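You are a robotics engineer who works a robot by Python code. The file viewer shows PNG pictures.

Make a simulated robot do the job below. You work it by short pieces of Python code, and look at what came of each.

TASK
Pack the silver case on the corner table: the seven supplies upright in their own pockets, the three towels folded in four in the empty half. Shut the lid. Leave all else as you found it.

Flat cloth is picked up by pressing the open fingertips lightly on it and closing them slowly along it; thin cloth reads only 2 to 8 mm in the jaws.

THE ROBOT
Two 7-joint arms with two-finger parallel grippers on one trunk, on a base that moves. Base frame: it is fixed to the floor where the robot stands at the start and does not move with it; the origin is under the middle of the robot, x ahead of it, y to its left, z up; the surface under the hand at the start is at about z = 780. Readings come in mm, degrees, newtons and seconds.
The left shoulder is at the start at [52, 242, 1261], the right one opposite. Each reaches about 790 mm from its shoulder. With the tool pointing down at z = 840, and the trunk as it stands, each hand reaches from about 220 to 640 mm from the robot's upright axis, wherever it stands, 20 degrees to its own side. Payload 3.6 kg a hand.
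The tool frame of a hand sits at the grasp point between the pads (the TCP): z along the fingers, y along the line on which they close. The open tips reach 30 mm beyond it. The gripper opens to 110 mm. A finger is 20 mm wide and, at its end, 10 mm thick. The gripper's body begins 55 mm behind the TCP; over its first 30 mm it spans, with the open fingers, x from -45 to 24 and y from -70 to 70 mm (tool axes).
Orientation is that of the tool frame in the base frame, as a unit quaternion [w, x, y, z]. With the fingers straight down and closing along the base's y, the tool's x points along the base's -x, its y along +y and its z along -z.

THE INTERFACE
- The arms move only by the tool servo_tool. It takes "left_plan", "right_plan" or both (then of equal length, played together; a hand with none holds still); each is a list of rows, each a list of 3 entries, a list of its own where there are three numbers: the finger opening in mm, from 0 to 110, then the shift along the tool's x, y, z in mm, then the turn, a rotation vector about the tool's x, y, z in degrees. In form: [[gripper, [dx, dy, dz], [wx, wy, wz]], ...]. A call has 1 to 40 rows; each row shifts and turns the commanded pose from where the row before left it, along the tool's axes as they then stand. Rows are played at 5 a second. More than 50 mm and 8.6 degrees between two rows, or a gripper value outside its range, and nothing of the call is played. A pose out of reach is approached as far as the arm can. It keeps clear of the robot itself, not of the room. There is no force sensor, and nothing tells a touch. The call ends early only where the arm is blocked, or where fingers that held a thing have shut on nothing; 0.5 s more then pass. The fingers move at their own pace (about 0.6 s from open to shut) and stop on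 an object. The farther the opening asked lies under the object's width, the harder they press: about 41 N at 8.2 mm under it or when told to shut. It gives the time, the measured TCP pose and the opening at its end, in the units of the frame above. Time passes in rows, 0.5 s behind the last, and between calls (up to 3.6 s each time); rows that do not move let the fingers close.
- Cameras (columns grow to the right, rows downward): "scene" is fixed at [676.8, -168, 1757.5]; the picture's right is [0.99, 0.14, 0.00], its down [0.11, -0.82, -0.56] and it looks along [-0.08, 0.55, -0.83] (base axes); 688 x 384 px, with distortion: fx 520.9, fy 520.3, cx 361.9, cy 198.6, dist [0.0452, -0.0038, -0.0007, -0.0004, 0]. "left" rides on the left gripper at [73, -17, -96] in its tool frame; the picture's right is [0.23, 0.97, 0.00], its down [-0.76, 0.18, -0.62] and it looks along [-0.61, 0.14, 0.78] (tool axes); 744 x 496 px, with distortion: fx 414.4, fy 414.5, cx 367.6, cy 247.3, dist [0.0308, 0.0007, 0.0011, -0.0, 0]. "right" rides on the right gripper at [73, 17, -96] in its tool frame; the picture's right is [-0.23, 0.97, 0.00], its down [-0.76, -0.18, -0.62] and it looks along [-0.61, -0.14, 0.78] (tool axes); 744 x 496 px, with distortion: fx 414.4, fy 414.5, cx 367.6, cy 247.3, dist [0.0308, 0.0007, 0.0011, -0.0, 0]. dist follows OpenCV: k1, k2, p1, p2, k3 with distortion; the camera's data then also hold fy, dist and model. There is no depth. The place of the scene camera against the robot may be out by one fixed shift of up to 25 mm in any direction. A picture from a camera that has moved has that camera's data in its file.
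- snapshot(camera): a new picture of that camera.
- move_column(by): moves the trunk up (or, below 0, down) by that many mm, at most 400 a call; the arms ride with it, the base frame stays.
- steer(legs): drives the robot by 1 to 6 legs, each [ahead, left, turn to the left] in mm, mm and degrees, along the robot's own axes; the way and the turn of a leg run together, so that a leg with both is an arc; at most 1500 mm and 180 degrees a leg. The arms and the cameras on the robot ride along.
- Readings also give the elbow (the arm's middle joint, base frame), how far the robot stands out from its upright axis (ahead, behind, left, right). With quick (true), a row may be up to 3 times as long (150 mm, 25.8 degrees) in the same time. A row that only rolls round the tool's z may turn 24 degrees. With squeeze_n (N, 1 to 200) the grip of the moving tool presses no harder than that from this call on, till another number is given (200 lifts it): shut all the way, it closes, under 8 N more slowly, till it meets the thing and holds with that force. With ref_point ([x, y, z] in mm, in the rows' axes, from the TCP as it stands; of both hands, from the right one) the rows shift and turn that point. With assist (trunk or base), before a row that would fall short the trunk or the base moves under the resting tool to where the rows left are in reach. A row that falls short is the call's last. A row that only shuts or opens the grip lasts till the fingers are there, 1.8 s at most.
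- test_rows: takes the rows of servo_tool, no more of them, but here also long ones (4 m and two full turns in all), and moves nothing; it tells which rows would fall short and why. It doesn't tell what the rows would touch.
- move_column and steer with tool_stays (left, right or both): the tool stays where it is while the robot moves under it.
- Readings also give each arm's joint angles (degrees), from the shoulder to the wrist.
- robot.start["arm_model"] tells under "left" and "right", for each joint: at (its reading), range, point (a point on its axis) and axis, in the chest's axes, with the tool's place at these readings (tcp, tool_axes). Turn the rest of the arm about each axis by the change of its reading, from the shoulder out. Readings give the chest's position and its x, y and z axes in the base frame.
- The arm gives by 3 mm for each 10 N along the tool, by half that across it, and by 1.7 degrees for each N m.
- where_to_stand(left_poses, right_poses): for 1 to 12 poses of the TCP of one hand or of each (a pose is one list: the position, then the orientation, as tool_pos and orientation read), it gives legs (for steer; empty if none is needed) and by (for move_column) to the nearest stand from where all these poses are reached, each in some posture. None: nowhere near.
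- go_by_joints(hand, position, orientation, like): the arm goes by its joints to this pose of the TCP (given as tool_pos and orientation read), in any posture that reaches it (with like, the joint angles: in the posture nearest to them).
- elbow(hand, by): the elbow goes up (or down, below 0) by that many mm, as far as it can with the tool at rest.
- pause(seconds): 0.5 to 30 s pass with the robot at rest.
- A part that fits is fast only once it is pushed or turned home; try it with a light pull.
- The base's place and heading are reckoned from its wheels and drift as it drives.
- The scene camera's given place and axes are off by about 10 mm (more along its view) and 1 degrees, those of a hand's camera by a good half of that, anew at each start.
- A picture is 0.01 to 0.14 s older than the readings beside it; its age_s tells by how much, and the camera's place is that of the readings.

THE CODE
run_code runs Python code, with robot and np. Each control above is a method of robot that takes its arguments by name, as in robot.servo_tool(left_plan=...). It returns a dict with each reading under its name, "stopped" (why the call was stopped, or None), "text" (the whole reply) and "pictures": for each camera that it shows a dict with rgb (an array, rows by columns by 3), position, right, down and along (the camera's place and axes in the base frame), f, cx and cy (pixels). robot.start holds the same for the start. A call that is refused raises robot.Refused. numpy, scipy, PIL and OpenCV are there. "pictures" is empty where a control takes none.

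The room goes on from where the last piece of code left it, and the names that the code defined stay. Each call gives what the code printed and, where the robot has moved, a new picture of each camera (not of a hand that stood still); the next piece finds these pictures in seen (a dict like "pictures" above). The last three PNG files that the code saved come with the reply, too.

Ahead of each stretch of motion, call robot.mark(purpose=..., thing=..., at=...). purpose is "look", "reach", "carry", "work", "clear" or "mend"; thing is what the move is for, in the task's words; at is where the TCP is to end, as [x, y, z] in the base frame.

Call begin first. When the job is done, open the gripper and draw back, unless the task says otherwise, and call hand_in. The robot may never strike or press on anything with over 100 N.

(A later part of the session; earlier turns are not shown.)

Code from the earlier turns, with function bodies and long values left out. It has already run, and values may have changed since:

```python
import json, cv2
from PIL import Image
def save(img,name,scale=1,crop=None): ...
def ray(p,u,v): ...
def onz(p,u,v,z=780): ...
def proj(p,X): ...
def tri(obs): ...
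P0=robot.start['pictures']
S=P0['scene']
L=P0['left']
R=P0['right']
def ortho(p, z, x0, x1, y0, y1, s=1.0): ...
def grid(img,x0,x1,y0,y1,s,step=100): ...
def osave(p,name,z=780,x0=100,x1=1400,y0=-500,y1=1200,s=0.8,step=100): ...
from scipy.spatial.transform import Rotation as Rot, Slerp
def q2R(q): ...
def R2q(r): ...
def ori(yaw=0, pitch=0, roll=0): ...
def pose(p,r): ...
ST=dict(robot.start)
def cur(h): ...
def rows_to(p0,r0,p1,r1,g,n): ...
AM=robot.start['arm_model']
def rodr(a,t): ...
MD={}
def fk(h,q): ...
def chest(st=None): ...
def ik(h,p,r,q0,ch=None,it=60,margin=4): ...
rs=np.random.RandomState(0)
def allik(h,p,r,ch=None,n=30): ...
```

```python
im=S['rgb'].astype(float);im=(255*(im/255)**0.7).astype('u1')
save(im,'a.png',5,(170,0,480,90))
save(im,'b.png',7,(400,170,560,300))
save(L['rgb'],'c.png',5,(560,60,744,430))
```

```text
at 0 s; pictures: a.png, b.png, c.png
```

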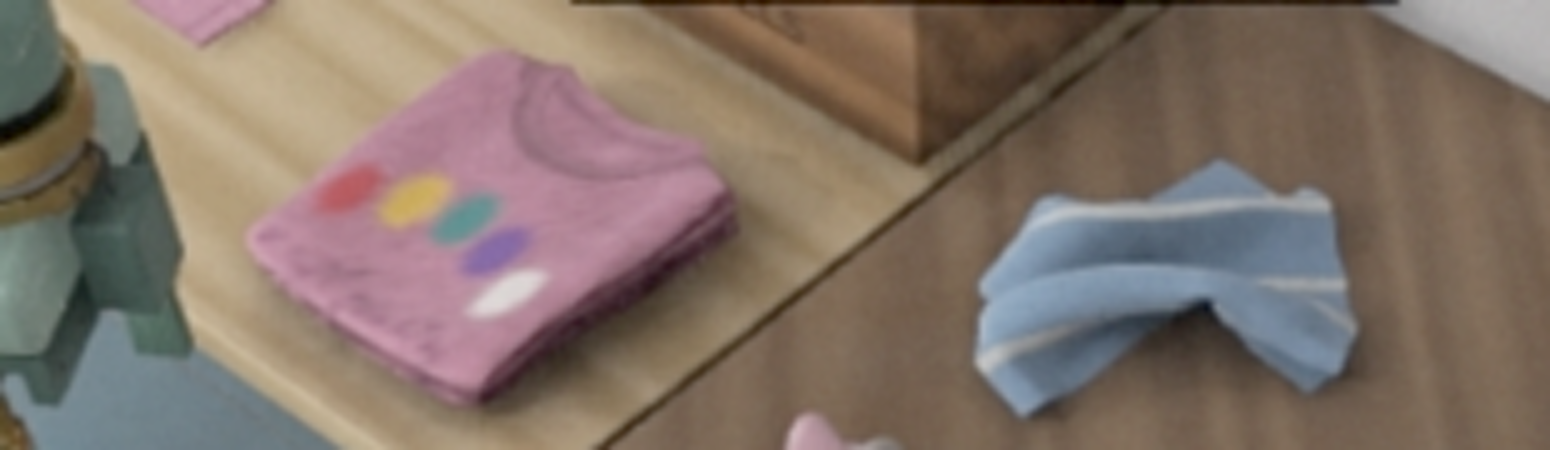

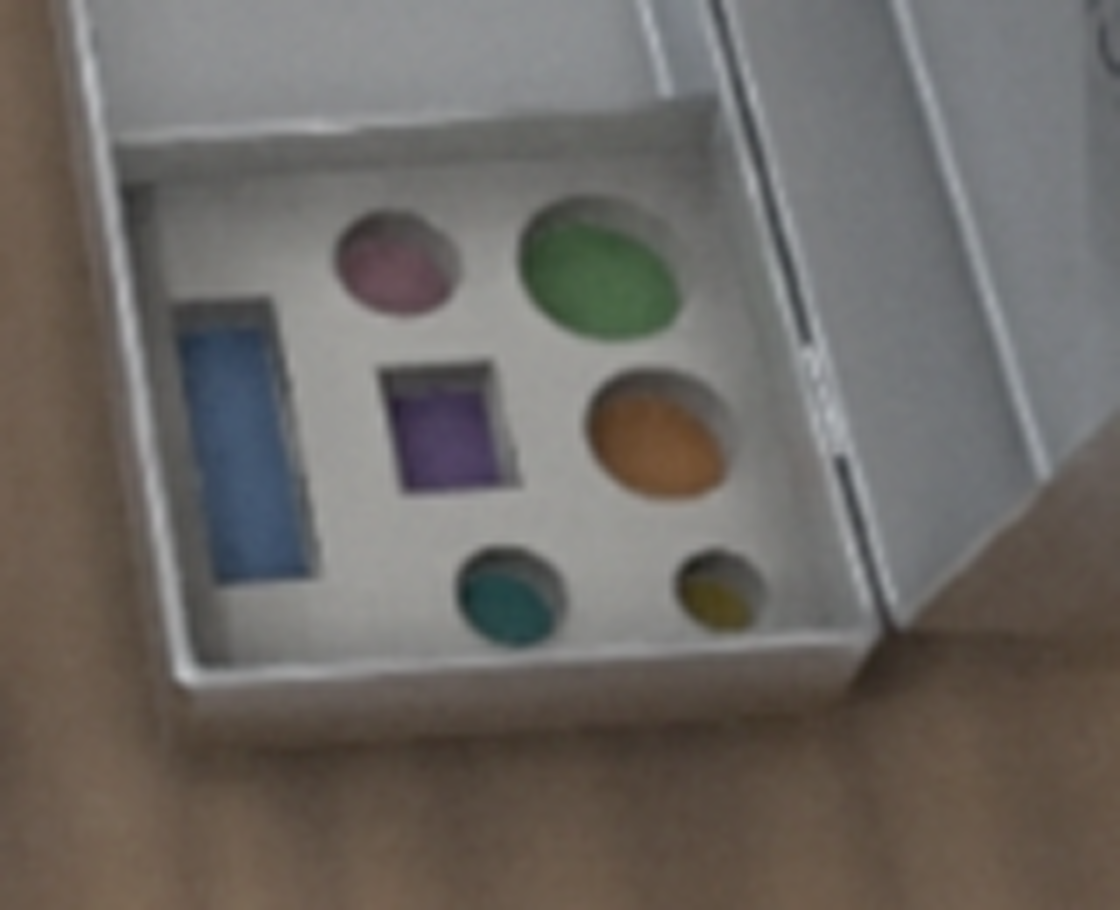

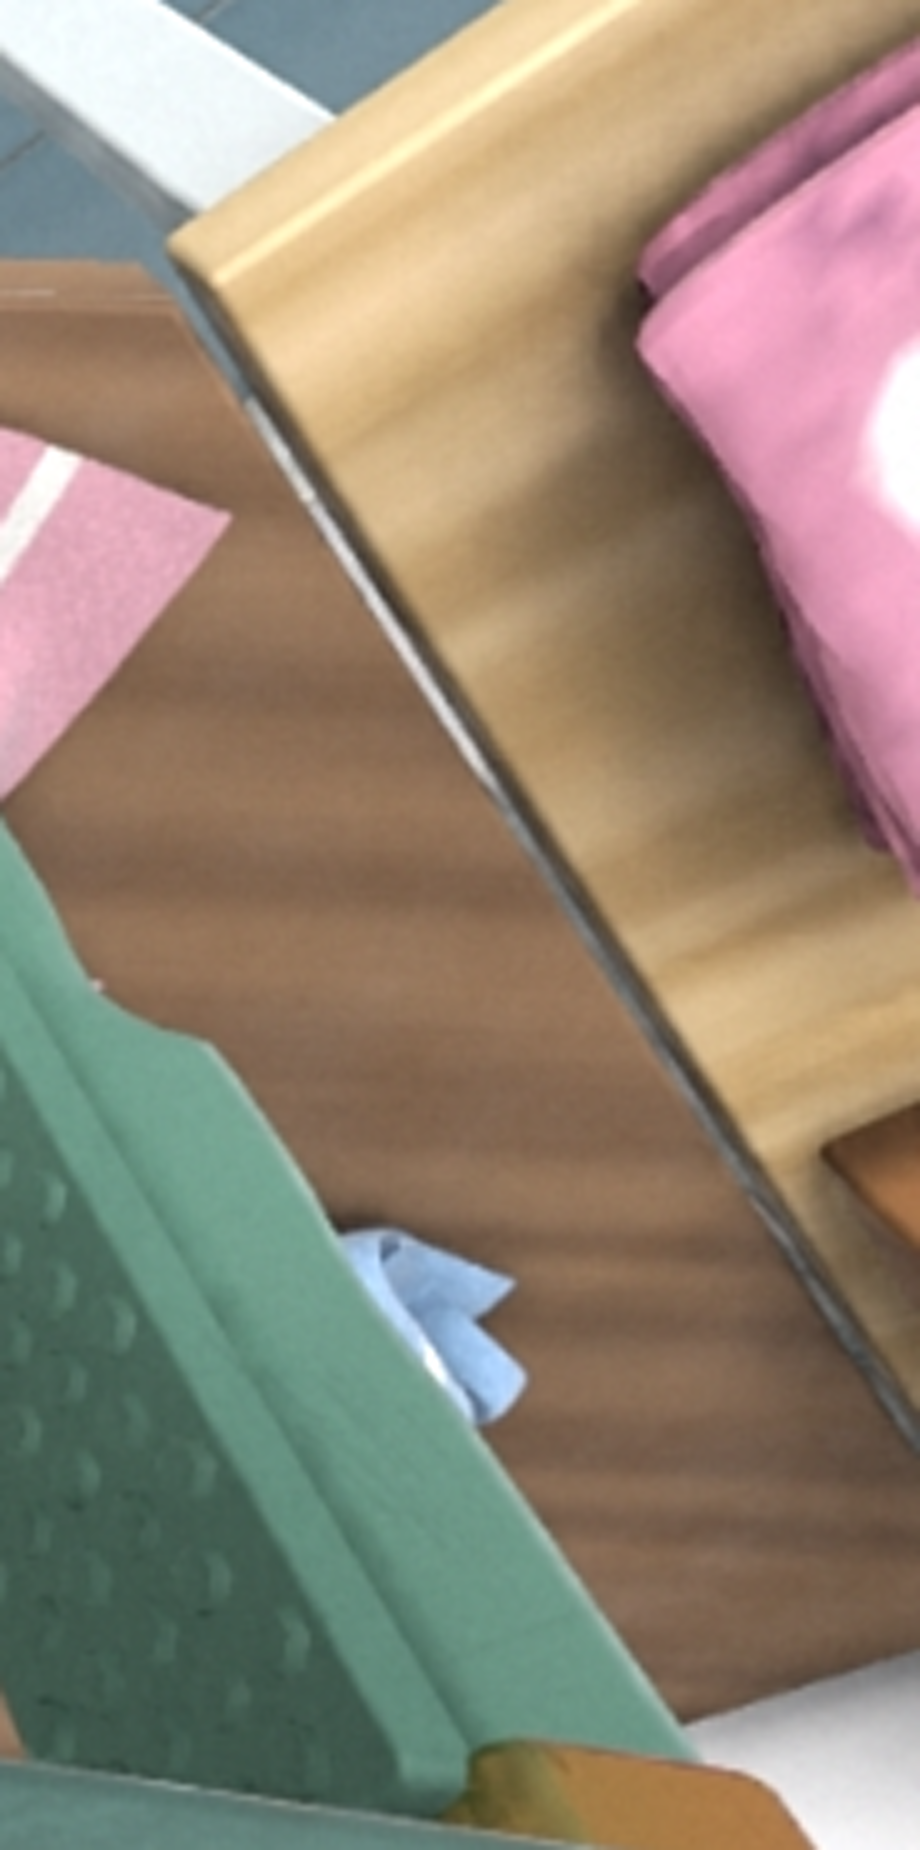

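```python
HD=11.3;CU=np.array([np.cos(np.radians(HD)),np.sin(np.radians(HD)),0]);CV=np.array([-CU[1],CU[0],0]);C0=np.array([382.,422,0])
def W(u,v,z): return C0+u*CU+v*CV+np.array([0,0,z])
def T(p): p=np.array(p,float)-C0; return np.array([p@CU,p@CV,p[2]])
PICS=[('start',P0,dict(robot.start))]
def upd(r,tag=''):
    global ST
    for k,v in r.items():
        if k!='pictures': ST[k]=v
    if r.get('pictures'): PICS.append((tag,r['pictures'],dict(ST)))
    if r.get('stopped'): print('STOPPED',r['stopped'])
    return r
tgt=W(-285,0,0);print(tgt)
# arc leg: way and turn run together
th=np.radians(HD);d=tgt[:2]-np.array([1.3,2.3])
A=np.array([[np.sin(th),-(1-np.cos(th))],[1-np.cos(th),np.sin(th)]])/th
leg=np.linalg.solve(A,d);print(leg)
robot.mark(purpose='reach',thing='the supplies on the corner table',at=[float(a) for a in W(60,25,1141)])
r=upd(robot.steer(legs=[[float(leg[0]),float(leg[1]),HD]]),'steer');print(r['text'])
```

```text
[102.5 366.2   0. ]
[136.8 352.7]
time_s: 2.7
left_tool_pos: [313.2, 843.4, 1107.3]
left_orientation: [0.001, -0.095, 0.995, 0.002]
left_opening: 110.0
left_joint angles: [24.9, 113.2, -26.2, 128.2, 129.8, -87.0, 52.1]
left_elbow: [36.9, 889.9, 1375.0]
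right_tool_pos: [437.3, 451.1, 1140.9]
right_orientation: [-0.002, -0.099, 0.995, 0.0]
right_opening: 110.0
right_joint angles: [109.3, 9.5, -90.8, 107.3, -109.4, 105.6, -116.3]
right_elbow: [501.0, 167.9, 1337.8]
trunk travel left (down, up): [-376.0, 387.0]
robot x, y, heading: [105.6, 359.3, 11.0]
stands out: [420.0, 320.0, 610.0, 320.0]
chest position: [134.1, 366.3, 1262.9]
chest axes: [[0.9774, 0.192, -0.0886], [-0.1929, 0.9812, -0.001], [0.0868, 0.0181, 0.9961]]
at 3 s; pictures: scene, right, left
```

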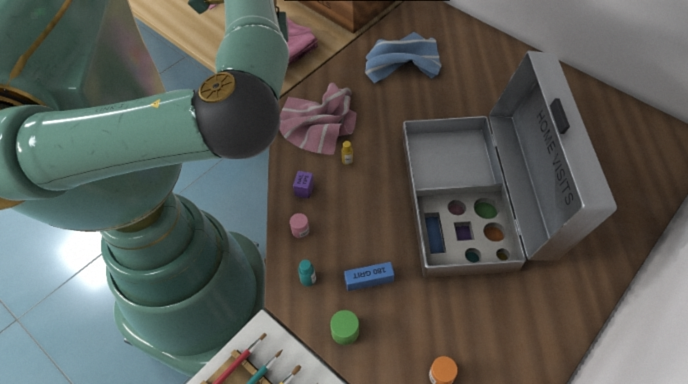

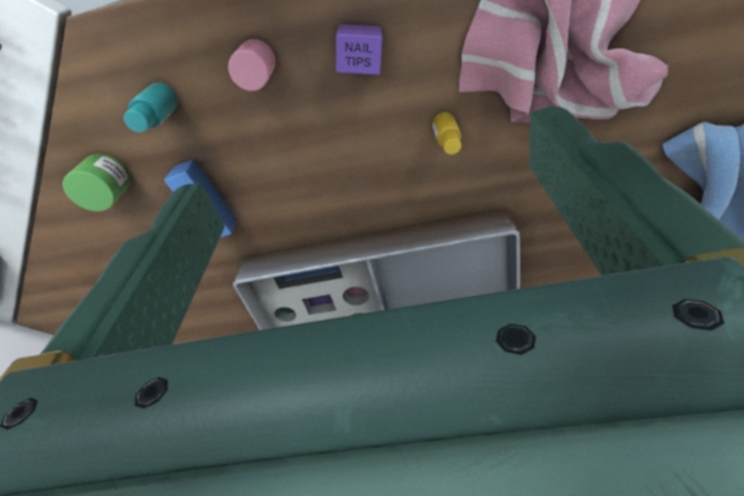

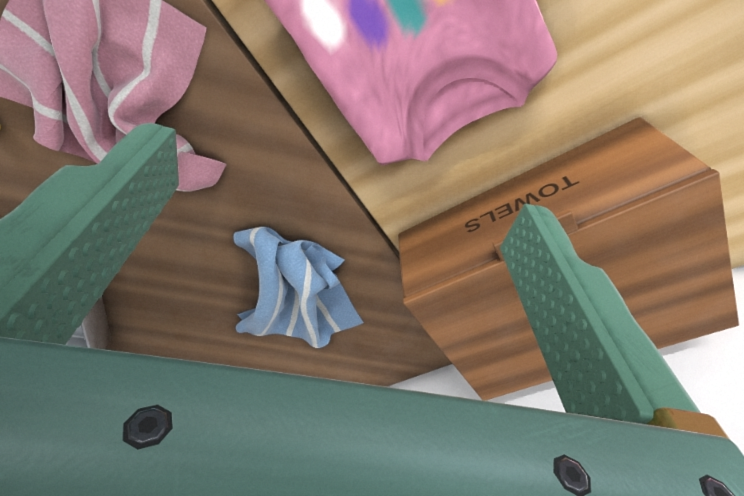

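```python
P1=PICS[-1][1]
save(P1['scene']['rgb'],'a.png',4,(60,150,330,384))
save(P1['left']['rgb'],'b.png',2)
save(P1['right']['rgb'],'c.png',2)
```

```text
at 3 s; pictures: a.png, b.png, c.png
```

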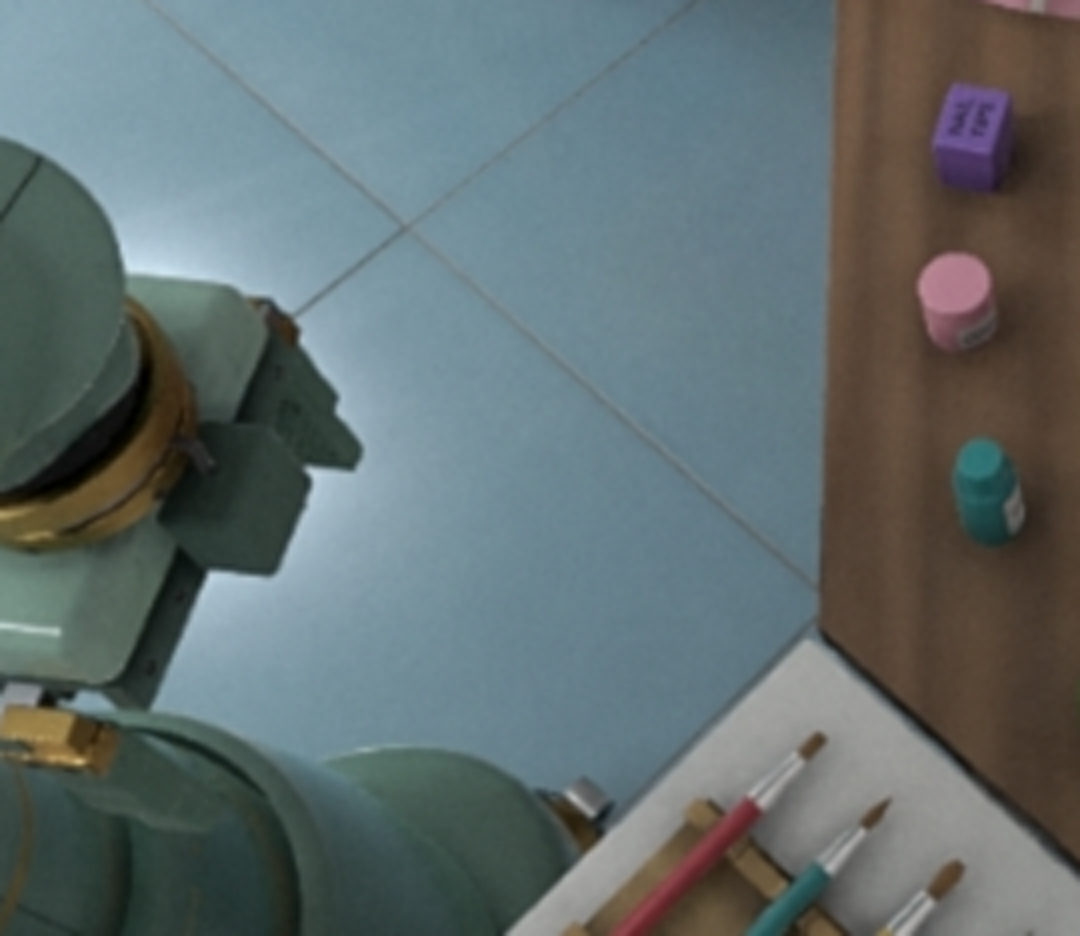

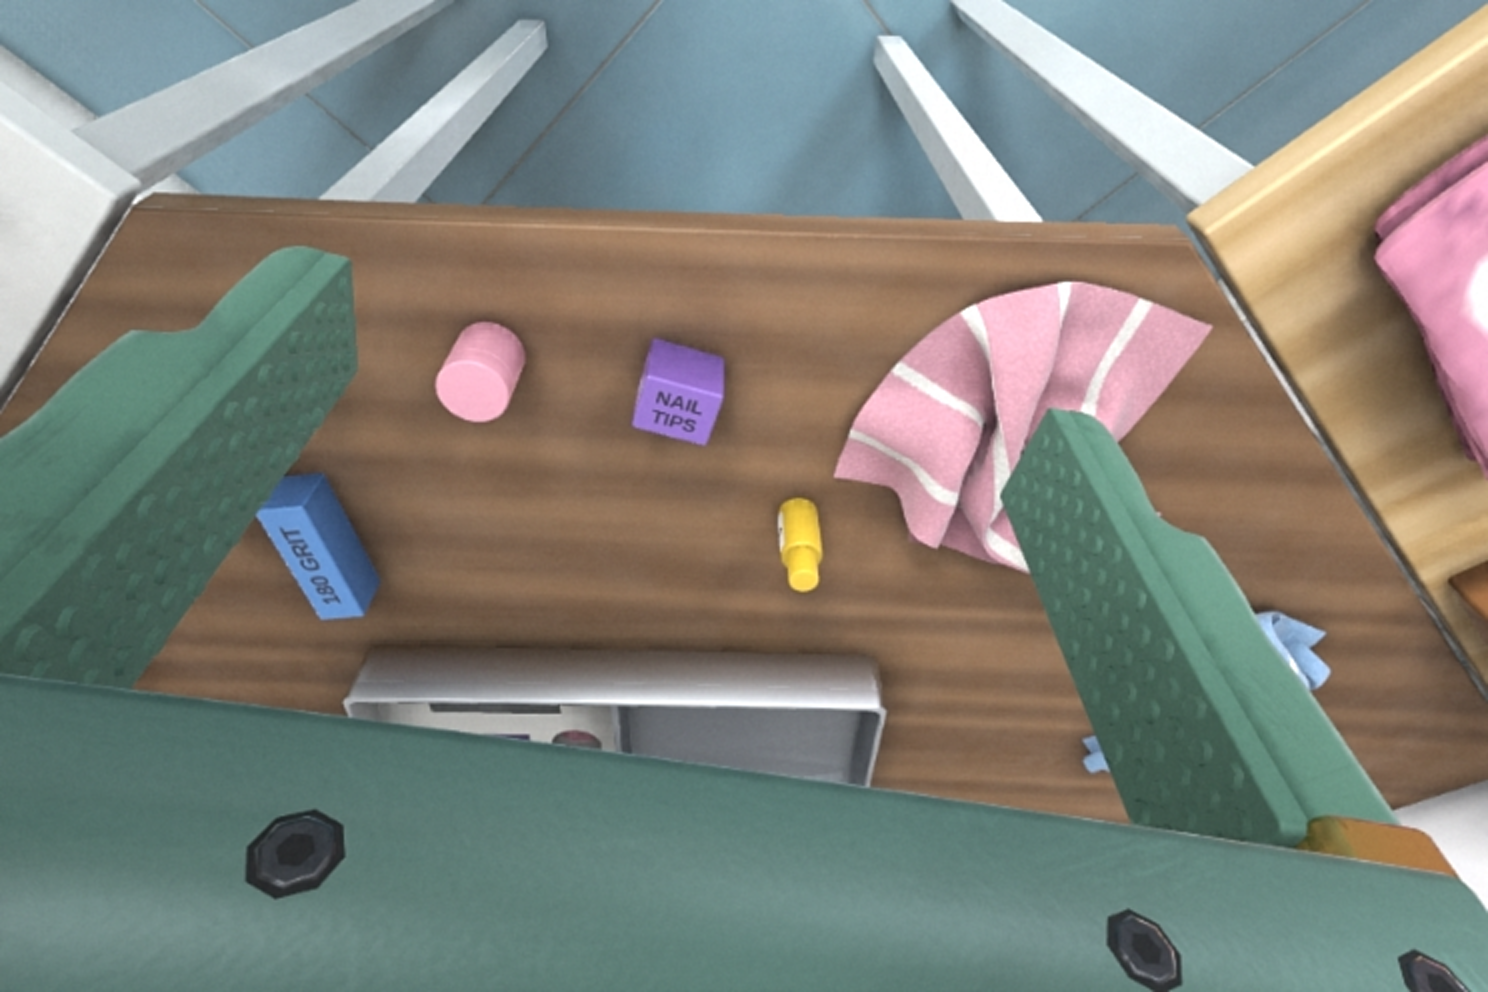

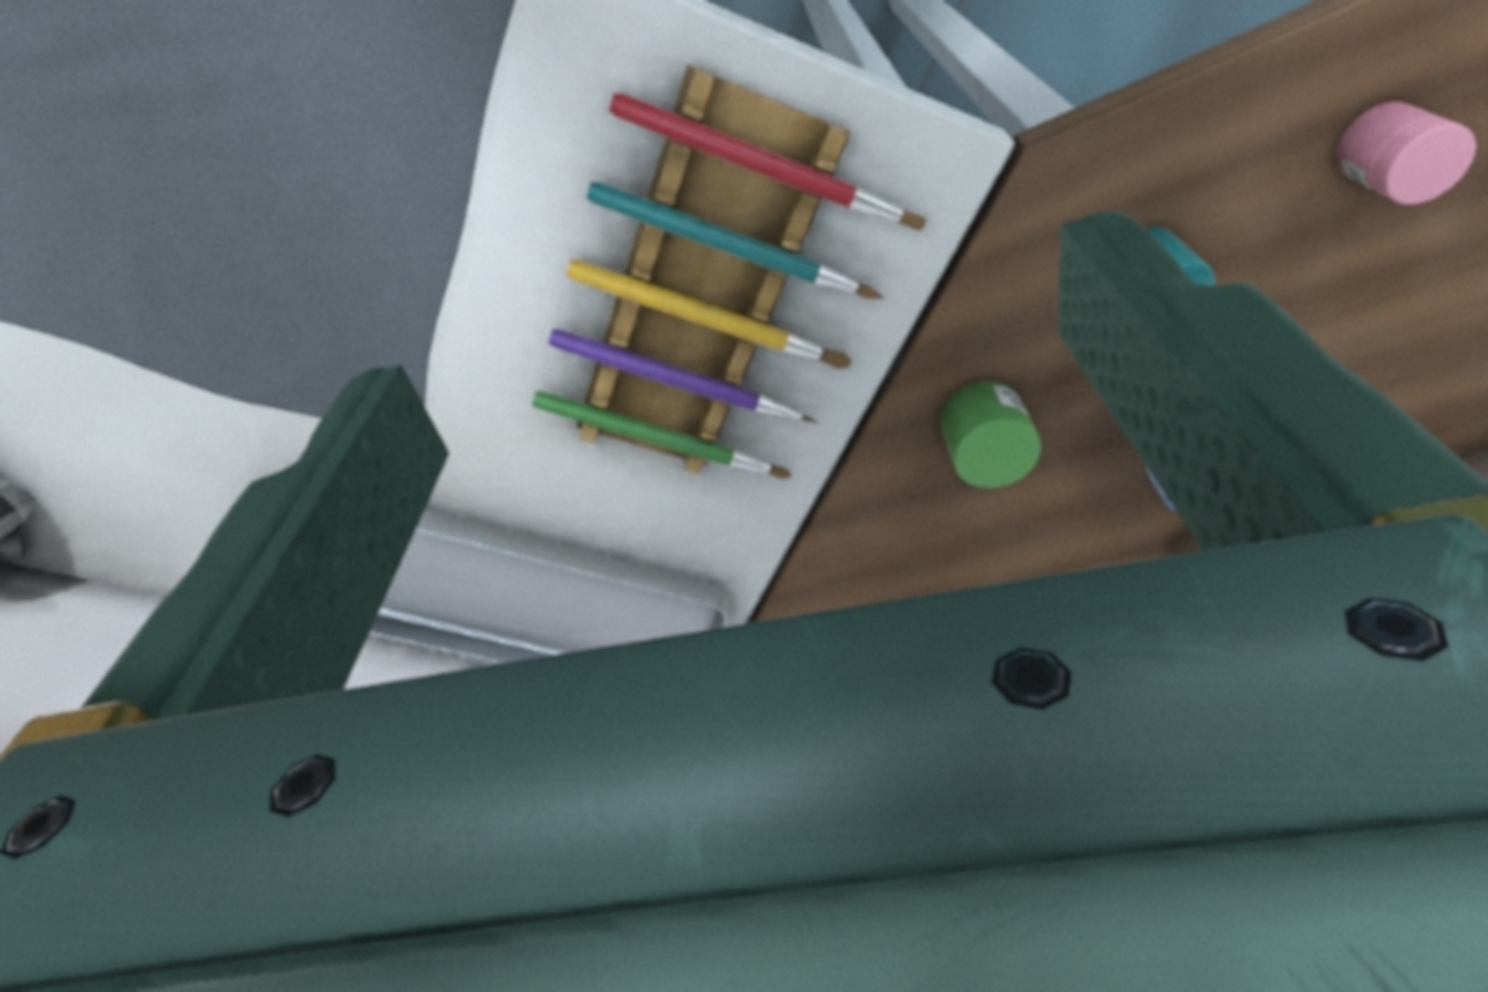

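```python
P1=dict(seen);PICS.append(('steer',P1,dict(ST)))
save(P1['scene']['rgb'],'a.png',4,(60,150,330,384))
save(P1['left']['rgb'],'b.png',2)
save(P1['right']['rgb'],'c.png',2)
r=robot.snapshot(camera='right');print(r.keys(),r['pictures'].keys())
```

```text
dict_keys(['stopped', 'text', 'taken', 'pictures']) dict_keys(['right'])
at 3 s; pictures: a.png, b.png, c.png
```

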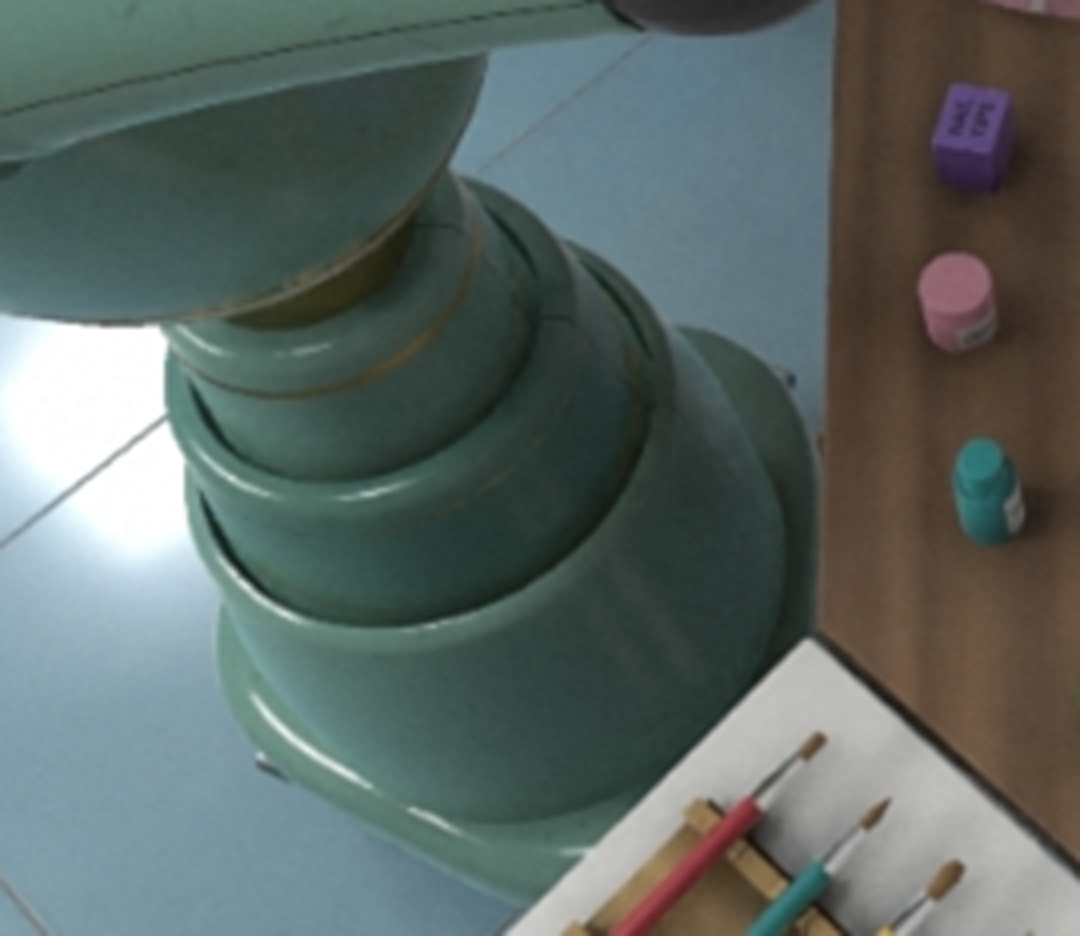

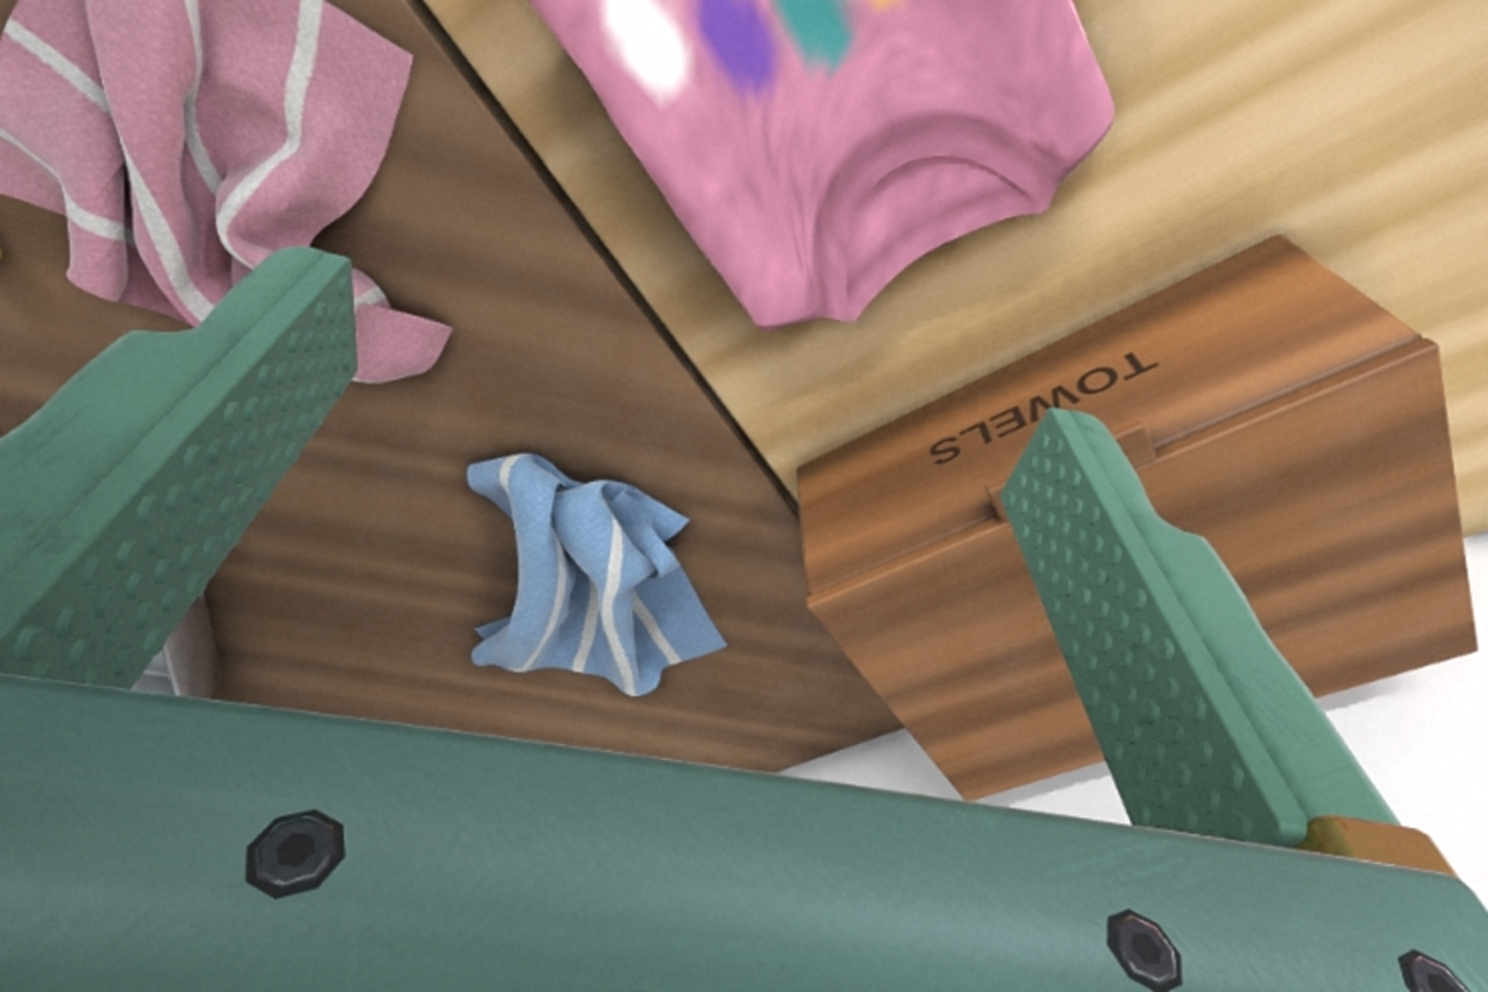

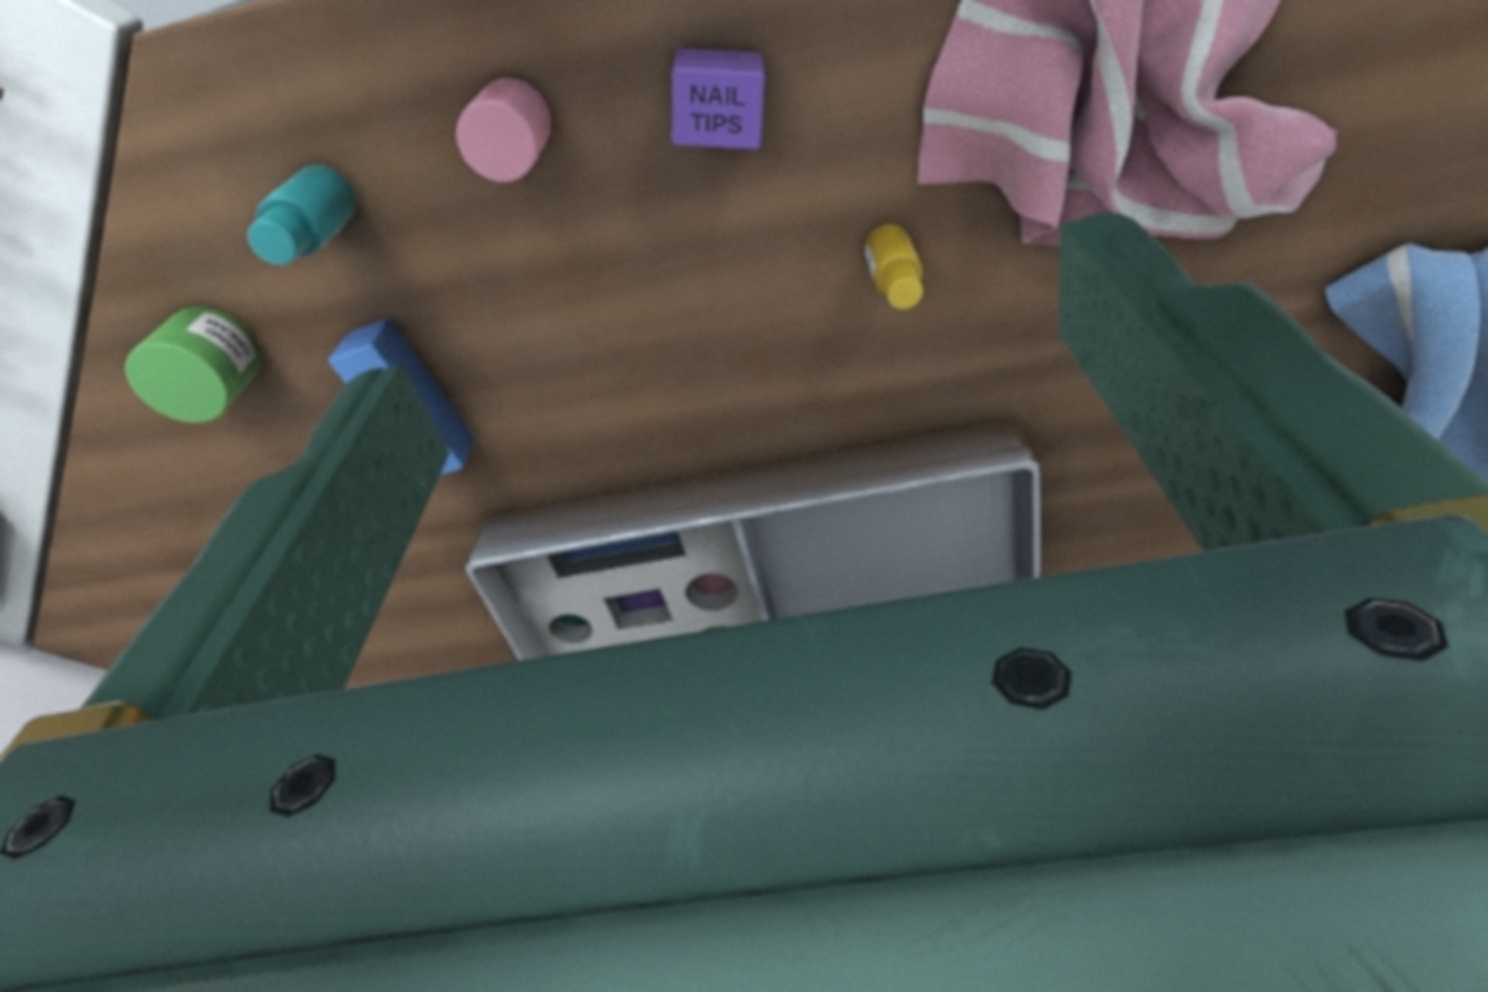

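```python
from scipy.optimize import least_squares
def zoom(p,name,box,s=6,marks=(),gamma=1.0,step=10):
    im=p['rgb'] if isinstance(p,dict) else p
    x0,y0,x1,y1=box
    M=np.array([[s,0,-x0*s],[0,s,-y0*s]],float)
    o=cv2.warpAffine(im,M,(int((x1-x0)*s),int((y1-y0)*s)),flags=cv2.INTER_CUBIC)
    if gamma!=1:o=(255*(o/255.)**gamma).astype('u1')
    for x in range(int(np.ceil(x0/step)*step),int(x1),step):
        c=int((x-x0)*s);cv2.line(o,(c,0),(c,6),(255,255,0),1)
        if x%(2*step)==0:cv2.putText(o,str(x),(c-12,18),0,0.4,(255,255,0),1)
    for y in range(int(np.ceil(y0/step)*step),int(y1),step):
        c=int((y-y0)*s);cv2.line(o,(0,c),(6,c),(255,255,0),1)
        if y%(2*step)==0:cv2.putText(o,str(y),(8,c+4),0,0.4,(255,255,0),1)
    for m in marks:
        m=(np.atleast_2d(m)-[x0,y0])*s
        for a in m:
            if abs(a).max()<1e4: cv2.circle(o,(int(round(a[0])),int(round(a[1]))),1 if len(m)>8 else 3,(255,0,0),-1)
    if name: Image.fromarray(o).save(name)
    return o
L1,R1=P1['left'],P1['right']
pts={
'pk1':[(S,333.3,154.3),(L,417.3,238),(R1,459.3,91)],
'pk2':[(S,289,97),(L,606,162.5),(L1,206,28)],
'bl1':[(S,374.5,83),(R1,662.5,146)],
'bl2':[(S,414,32),(L1,363,322.7)],
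'tA':[(S,265,308),(R,509,71),(R1,66,17)],
'box':[(S,353.5,32),(L,724.5,290),(L1,398.5,233.5)],
'cFL':[(S,404.3,122),(L,441.5,355.5),(R1,517.5,231.5)],
'cFR':[(S,426.3,267.3),(L,173.5,352),(R1,235,284)],
'yel':[(S,347,143.5),(L,401.5,288),(R1,452,145.5)],
'pink':[(S,299,220.3),(L,235.5,194),(R,716,82),(R1,248.5,70)],
'green':[(S,344.3,324),(R,497,224),(R1,88,189)],
'teal':[(S,306,265),(R1,135.5,120.5)],
'pur':[(S,303.7,178),(L,338,206),(R1,358.5,55.5)],
'ppink':[(S,456.5,207.3),(R1,355.5,295.5)],
'pteal':[(S,472.7,255),(R1,285,314)],
'ppur':[(S,464,231),(R1,319,304)],
}
for k,o in pts.items():
    h=[a for a in o if a[0] is not S]
    if len(h)>1: print(k,tri(h))
```

```text
pk1 (array([498.4, 539.2, 821.4]), [0.5043858077297694, 0.5043858077296289])
pk2 (array([374.4, 716.2, 794.3]), [0.24323492375306294, 0.24323492375294084])
tA (array([432. , 158.7, 776.3]), [1.1166015511163723, 1.1166015511163516])
box (array([506.8, 971.2, 797.9]), [1.5425768324501818, 1.5425768324500753])
cFL (array([627.8, 604.5, 880.5]), [0.6843308846902145, 0.6843308846902982])
cFR (array([708.5, 276.8, 867.4]), [3.3593166682003655, 3.3593166682004414])
yel (array([530.7, 526.3, 874.6]), [0.14953713404129557, 0.14953713404116506])
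pink (array([473. , 335.8, 827.7]), [5.8695544539291085, 4.135573826339831, 2.7185291442998465])
green (array([593.8, 130.1, 823.7]), [1.425483784932132, 1.4254837849318893])
pur (array([456.3, 441.3, 849.9]), [0.9688796059097798, 0.9688796059097068])
at 3 s; pictures: none, as the robot has not moved
```

```python
def toolcam(p,st,h):
    tp=np.array(st[h+'_tool_pos']);Rt=q2R(st[h+'_orientation'])
    return dict(p,position=Rt.inv().apply(p['position']-tp),right=Rt.inv().apply(p['right']),down=Rt.inv().apply(p['down']),along=Rt.inv().apply(p['along']))
for h,p in (('right',R1),('left',L1)):
    c=toolcam(p,ST,h);print(c['position'],c['right']*100,c['down']*100,c['along']*100)
    fp=[[x,y,z] for x in(-10,10) for y in(-65,-55,55,65) for z in (30,)]+[[x,y,z] for x in(-10,10) for y in(-55,55) for z in (0,-20)]
    uv=proj(c,fp)
    a=zoom(p,None,(110,100,270,300),4,[x for x in uv],gamma=0.6);b=zoom(p,None,(470,90,630,290),4,[x for x in uv],gamma=0.6)
    Image.fromarray(np.hstack([a,b])).save(h+'.png')
```

```text
[ 73.1  17.3 -95.9] [-22.8  97.4   0.1] [-76.1 -17.8 -62.3] [-60.7 -14.3  78.2]
[ 73.  -16.3 -96.2] [22.5 97.4  0.1] [-76.3  17.7 -62.1] [-60.6  13.9  78.3]
at 3 s; pictures: right.png, left.png
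```

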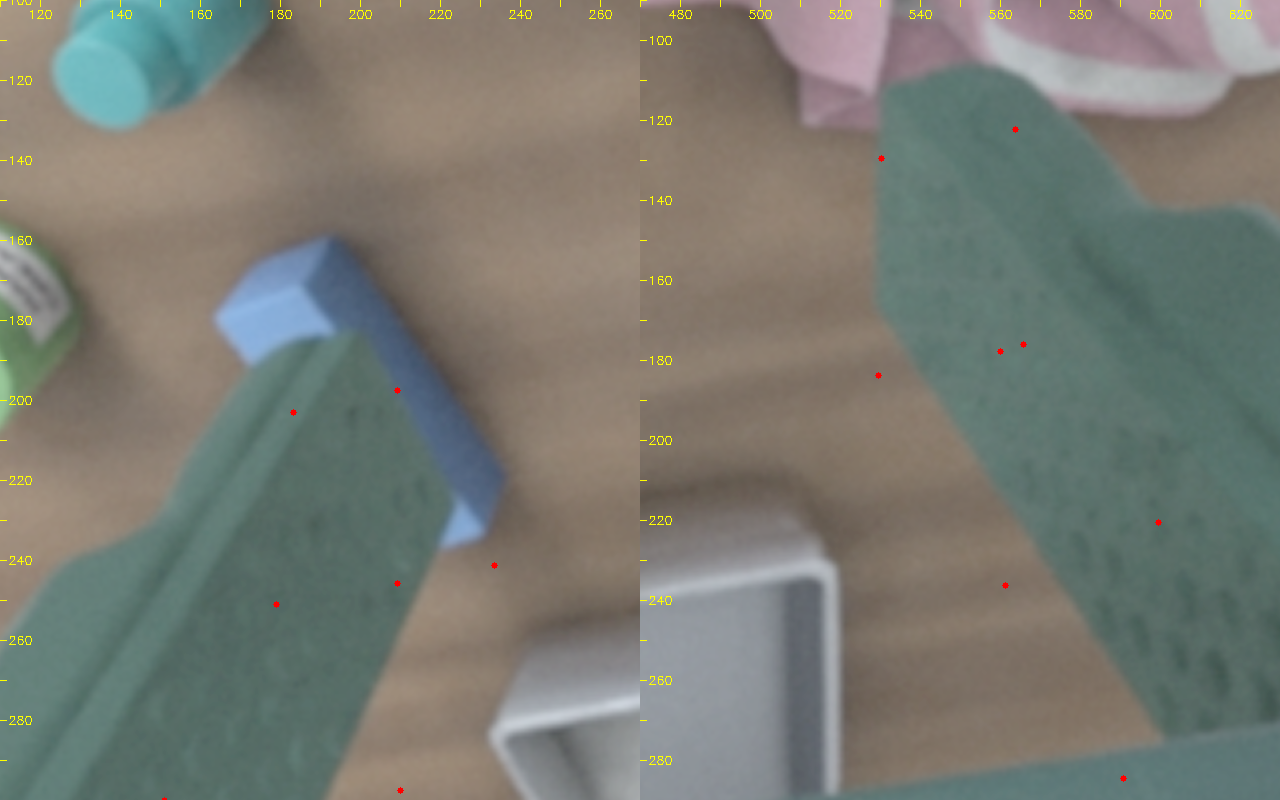

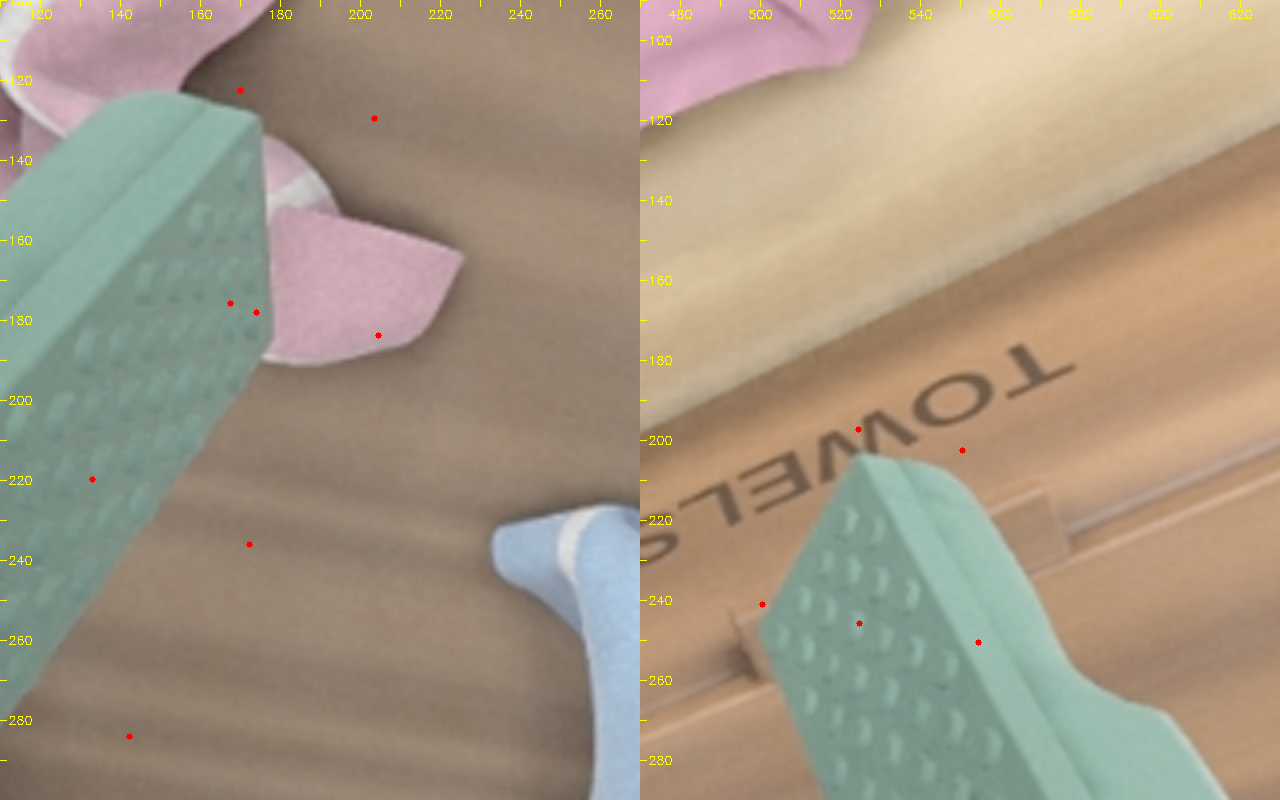

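```python
def camR(p): 
    return Rot.from_matrix(np.array([p['right'],p['down'],p['along']]).T).as_matrix()
NOM={}
for h,sg in (('right',1),('left',-1)):
    cs=[toolcam(PP[h],st,h) for _,PP,st in PICS[:2]]
    NOM[h]=(np.mean([c['position'] for c in cs],0),Rot.from_matrix([camR(c) for c in cs]).mean().as_matrix())
def tag(p,name,stand): p['cam']=name;p['stand']=stand;return p
for (t,PP,st),sd in zip(PICS,(0,1)):
    for k in PP: tag(PP[k],k,sd)
def rv(v): return Rot.from_rotvec(np.radians(v)).as_matrix()
CAL={'left':np.zeros(6),'right':np.zeros(6),'scene':np.zeros(6),0:np.zeros(3)}
STAND=1
def fix(p,cal=None,extra=None):
    cal=cal or CAL
    Rc=camR(p);c=cal[p['cam']];pos=p['position']+Rc@c[:3];Rc=Rc@rv(c[3:])
    if extra is not None: pos=pos+extra[:3];Rc=rv(extra[3:])@Rc
    if p['cam']!='scene' and p['stand'] in cal:
        s=cal[p['stand']];Rz=rv([0,0,s[2]]);pos=Rz@(pos-C0)+C0+[s[0],s[1],0];Rc=Rz@Rc
    return dict(p,position=pos,right=Rc[:,0],down=Rc[:,1],along=Rc[:,2])
def pj(p,X):
    X=np.atleast_2d(np.array(X,float))-p['position'];z=X@p['along'];a=X@p['right']/z;b=X@p['down']/z
    r2=a*a+b*b;k1,k2,p1,p2,k3=p['dist'];rad=1+k1*r2+k2*r2*r2
    return np.stack([p['f']*(a*rad+2*p1*a*b+p2*(r2+2*a*a))+p['cx'],p['fy']*(b*rad+p1*(r2+2*b*b)+2*p2*a*b)+p['cy']],1)
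def tcam(h,cal=None):
    pos,Rc=NOM[h];p={k:P1[h][k] for k in ('f','fy','cx','cy','dist')}
    p.update(position=pos,right=Rc[:,0],down=Rc[:,1],along=Rc[:,2],cam=h,stand=-1);return fix(p,cal)
FING={'right':[(1,-1,200.5,183),(-1,-1,223.5,226.5),(1,1,530.5,112),(-1,1,530,167)],'left':[(1,-1,175,128),(-1,-1,178,186),(1,1,525,203.5),(-1,1,500.3,248)]}
ZP={'pk1':(782,2),'pk2':(782,2),'bl2':(782,2),'bl1':(785,5),'tA':(778,3),'box':(780,3)}
def BA(pts,ZP,stands=(0,),verbose=True):
    names=list(pts);pics=[]
    for k in names:
        for o in pts[k]:
            if o[0]['cam']!='scene' and not any(o[0] is q for q in pics): pics.append(o[0])
    X0=[]
    for k in names:
        o=[(fix(a[0]),a[1],a[2]) for a in pts[k]];X0.append(tri(o)[0] if len(o)>1 else onz(*o[0],ZP[k][0]))
    ns=len(stands)
    def unpack(x):
        cal=dict(CAL);cal.update({'left':x[0:6],'right':x[6:12],'scene':x[12:18]})
        for i,s in enumerate(stands):cal[s]=x[22+3*i:25+3*i]
        n=22+3*ns;ex=x[n:n+6*len(pics)].reshape(-1,6);X=x[n+6*len(pics):].reshape(-1,3)
        return cal,x[18:22],ex,X
    def res(x,show=False):
        cal,sh,ex,X=unpack(x);out=[]
        for h in('left','right'):
            out+=list(cal[h]/[4,4,4,.5,.5,.5]);F=np.array(FING[h])
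            e=(pj(tcam(h,cal),np.c_[F[:,0]*(10+sh[0]),F[:,1]*(55+sh[1]),np.full(len(F),30+sh[2])])-F[:,2:]);out+=list(e.ravel()/1.0)
            if show:print(h,'finger',e.ravel())
        out+=list(sh/[1,.5,.7,4]);out+=list(cal['scene']/[20,20,20,1,1,1])
        for s in stands:out+=list(cal[s]/[20,20,1.5])
        out+=list((ex/[1.2,1.2,1.2,.15,.15,.15]).ravel())
        fx={id(p):fix(p,cal,e) for p,e in zip(pics,ex)};fs=fix(S,cal)
        for k,P in zip(names,X):
            es=[]
            for p,u,v in pts[k]:
                e=pj(fs if p['cam']=='scene' else fx[id(p)],P)[0]-[u,v];out+=list(e/0.7);es.append(e)
            if k in ZP:out.append((P[2]-ZP[k][0]-sh[3])/ZP[k][1])
            if show:print(k,T(P),np.ravel(es))
        return np.array(out)
    x0=np.r_[CAL['left'],CAL['right'],CAL['scene'],np.zeros(4),np.concatenate([CAL.get(s,np.zeros(3)) for s in stands]),np.zeros(6*len(pics)),np.ravel(X0)]
    s=least_squares(res,x0,loss='soft_l1',f_scale=2,max_nfev=30,x_scale='jac');cal,sh,ex,X=unpack(s.x)
    if verbose:
        res(s.x,True)
        with np.printoptions(precision=2):print(cal,sh,s.cost);print(ex)
    return cal,dict(zip(names,X)),sh,{id(p):e for p,e in zip(pics,ex)}
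cal,X,sh,EX=BA(pts,ZP);CAL.update(cal)
```

```text
left finger [-0.2  0.5  0.1 -0.8  0.  -0.1  0.1  0.2]
right finger [-0.6 -0.3  0.7  0.3  0.4  0.  -0.4  0. ]
pk1 [159.2  99.5 781.1] [ 0.4 -0.4 -0.2 -0.5  0.1  0.1]
pk2 [ 52.4 292.4 779.4] [-0.3 -0.8 -0.3  0.   0.   0. ]
bl1 [274.4 321.6 783.4] [ 0.2 -0.3 -0.1 -0.1]
bl2 [400.5 511.7 780.3] [ 0.1 -0.1 -0.  -0.1]
tA [   8.4 -268.7  773.8] [-0.   0.2  0.2  0.1 -0.1  0. ]
box [232.5 519.8 780.1] [ 0.3  0.7  0.2 -0.2  0.   0.1]
cFL [328.4 147.7 827.2] [-0.1 -0.2  0.1 -0.4 -0.1  0.4]
cFR [ 332.3 -224.7  827.5] [ 1.3 -1.3 -0.6 -0.3 -0.1 -0.5]
yel [190.4  79.2 840.1] [-0.1  0.8  0.2  0.5  0.  -0.2]
pink [  80.6 -100.8  821.2] [ 0.1  0.3  0.4  0.3 -0.  -0.2 -0.3 -0. ]
green [ 162.6 -327.8  821.8] [-0.4 -0.3 -0.3  0.2  0.2  0. ]
teal [  95.6 -215.6  846.6] [-0.2  0.1  0.1  0.1]
pur [ 90.6   4.7 822.4] [-0.3  0.5  0.1  0.2  0.  -0. ]
ppink [418.1 -78.5 800. ] [-0.2  0.3  0.2  0.2]
pteal [ 432.3 -193.8  800.2] [-0.   0.1  0.   0. ]
ppur [ 424.4 -136.9  798.9] [-0.2  0.2  0.2  0.1]
{'left': array([ 4.14, -1.34, 11.01,  0.64, -0.03, -0.2 ]), 'right': array([ 0.7 ,  4.25,  3.52, -0.17,  0.41, -0.17]), 'scene': array([ -2.83,  11.92, -12.53,  -1.36,   0.44,   0.27]), 0: array([ 2.9 , -1.63,  0.3 ])} [-0.4   0.33  0.14 -1.67] 18.38162220635098
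[[ 0.09  0.18 -0.36 -0.05  0.05  0.02]
 [ 0.2  -0.08 -0.05  0.02 -0.01  0.04]
 [ 0.18  0.17  0.05  0.02 -0.02 -0.  ]
 [-0.05 -0.19  0.07 -0.02 -0.   -0.02]]
at 3 s; pictures: none, as the robot has not moved
```

```python
def orthoT(p,z,u0,u1,v0,v1,s=1.0):
    us=np.arange(u1,u0,-1/s);vs=np.arange(v1,v0,-1/s);UU,VV=np.meshgrid(us,vs,indexing='ij')
    Pw=C0+UU.reshape(-1,1)*CU+VV.reshape(-1,1)*CV+[0,0,z];uv=pj(p,Pw)
    d=(Pw-p['position']);zz=d@p['along'];bad=(zz<=0)|(np.linalg.norm(d,axis=1)>2*zz);uv[bad]=-10
    return cv2.remap(p['rgb'],uv[:,0].reshape(UU.shape).astype('f4'),uv[:,1].reshape(UU.shape).astype('f4'),cv2.INTER_CUBIC)
def top(p,name,z=780,box=(-50,700,-550,600),s=1.2,step=50,gamma=0.8,marks=(),lines=True):
    u0,u1,v0,v1=box;img=orthoT(fix(p),z,u0,u1,v0,v1,s);img=(255*(img/255.)**gamma).astype('u1');ov=img.copy()
    for x in range(int(np.ceil(u0/step)*step),int(u1),step):
        r=int(round((u1-x)*s));cv2.line(ov,(0,r),(img.shape[1] if lines else 8,r),(255,255,0),1)
    for y in range(int(np.ceil(v0/step)*step),int(v1),step):
        c=int(round((v1-y)*s));cv2.line(ov,(c,0),(c,img.shape[0] if lines else 8),(255,255,0),1)
    img=cv2.addWeighted(img,0.7,ov,0.3,0)
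    for x in range(int(np.ceil(u0/step)*step),int(u1),step):cv2.putText(img,str(x),(2,int((u1-x)*s)-2),0,0.4,(255,255,255),1)
    for y in range(int(np.ceil(v0/step)*step),int(v1),step):cv2.putText(img,str(y),(int((v1-y)*s)+2,12),0,0.4,(255,255,255),1)
    for m in marks:cv2.circle(img,(int(round((v1-m[1])*s)),int(round((u1-m[0])*s))),3,(255,0,0),-1)
    if name:Image.fromarray(img).save(name)
    return img
top(S,'a.png')
top(S,'b.png',z=800,box=(320,560,-250,0),s=4,step=20)
S1=fix(P1['scene'])
rb=np.array(ST['robot x, y, heading']);print(T([rb[0],rb[1],0]))
circ=lambda c,r,z,n=60:np.array([[c[0]+r*np.cos(a),c[1]+r*np.sin(a),z] for a in np.linspace(0,2*np.pi,n)])
zoom(P1['scene'],'c.png',(40,130,330,384),4,[pj(S1,circ(rb,150,780)),pj(S1,circ(rb,170,600)),pj(S1,circ(rb,250,200))])
FS=fix(S)
print('back top',T(onz(FS,487,116.5,827.5)),T(onz(FS,524,260.5,827.5)))
```

```text
[-283.3   -7.3    0. ]
back top [524.8 150.1 827.5] [ 523.3 -225.2  827.5]
at 3 s; pictures: a.png, b.png, c.png
```

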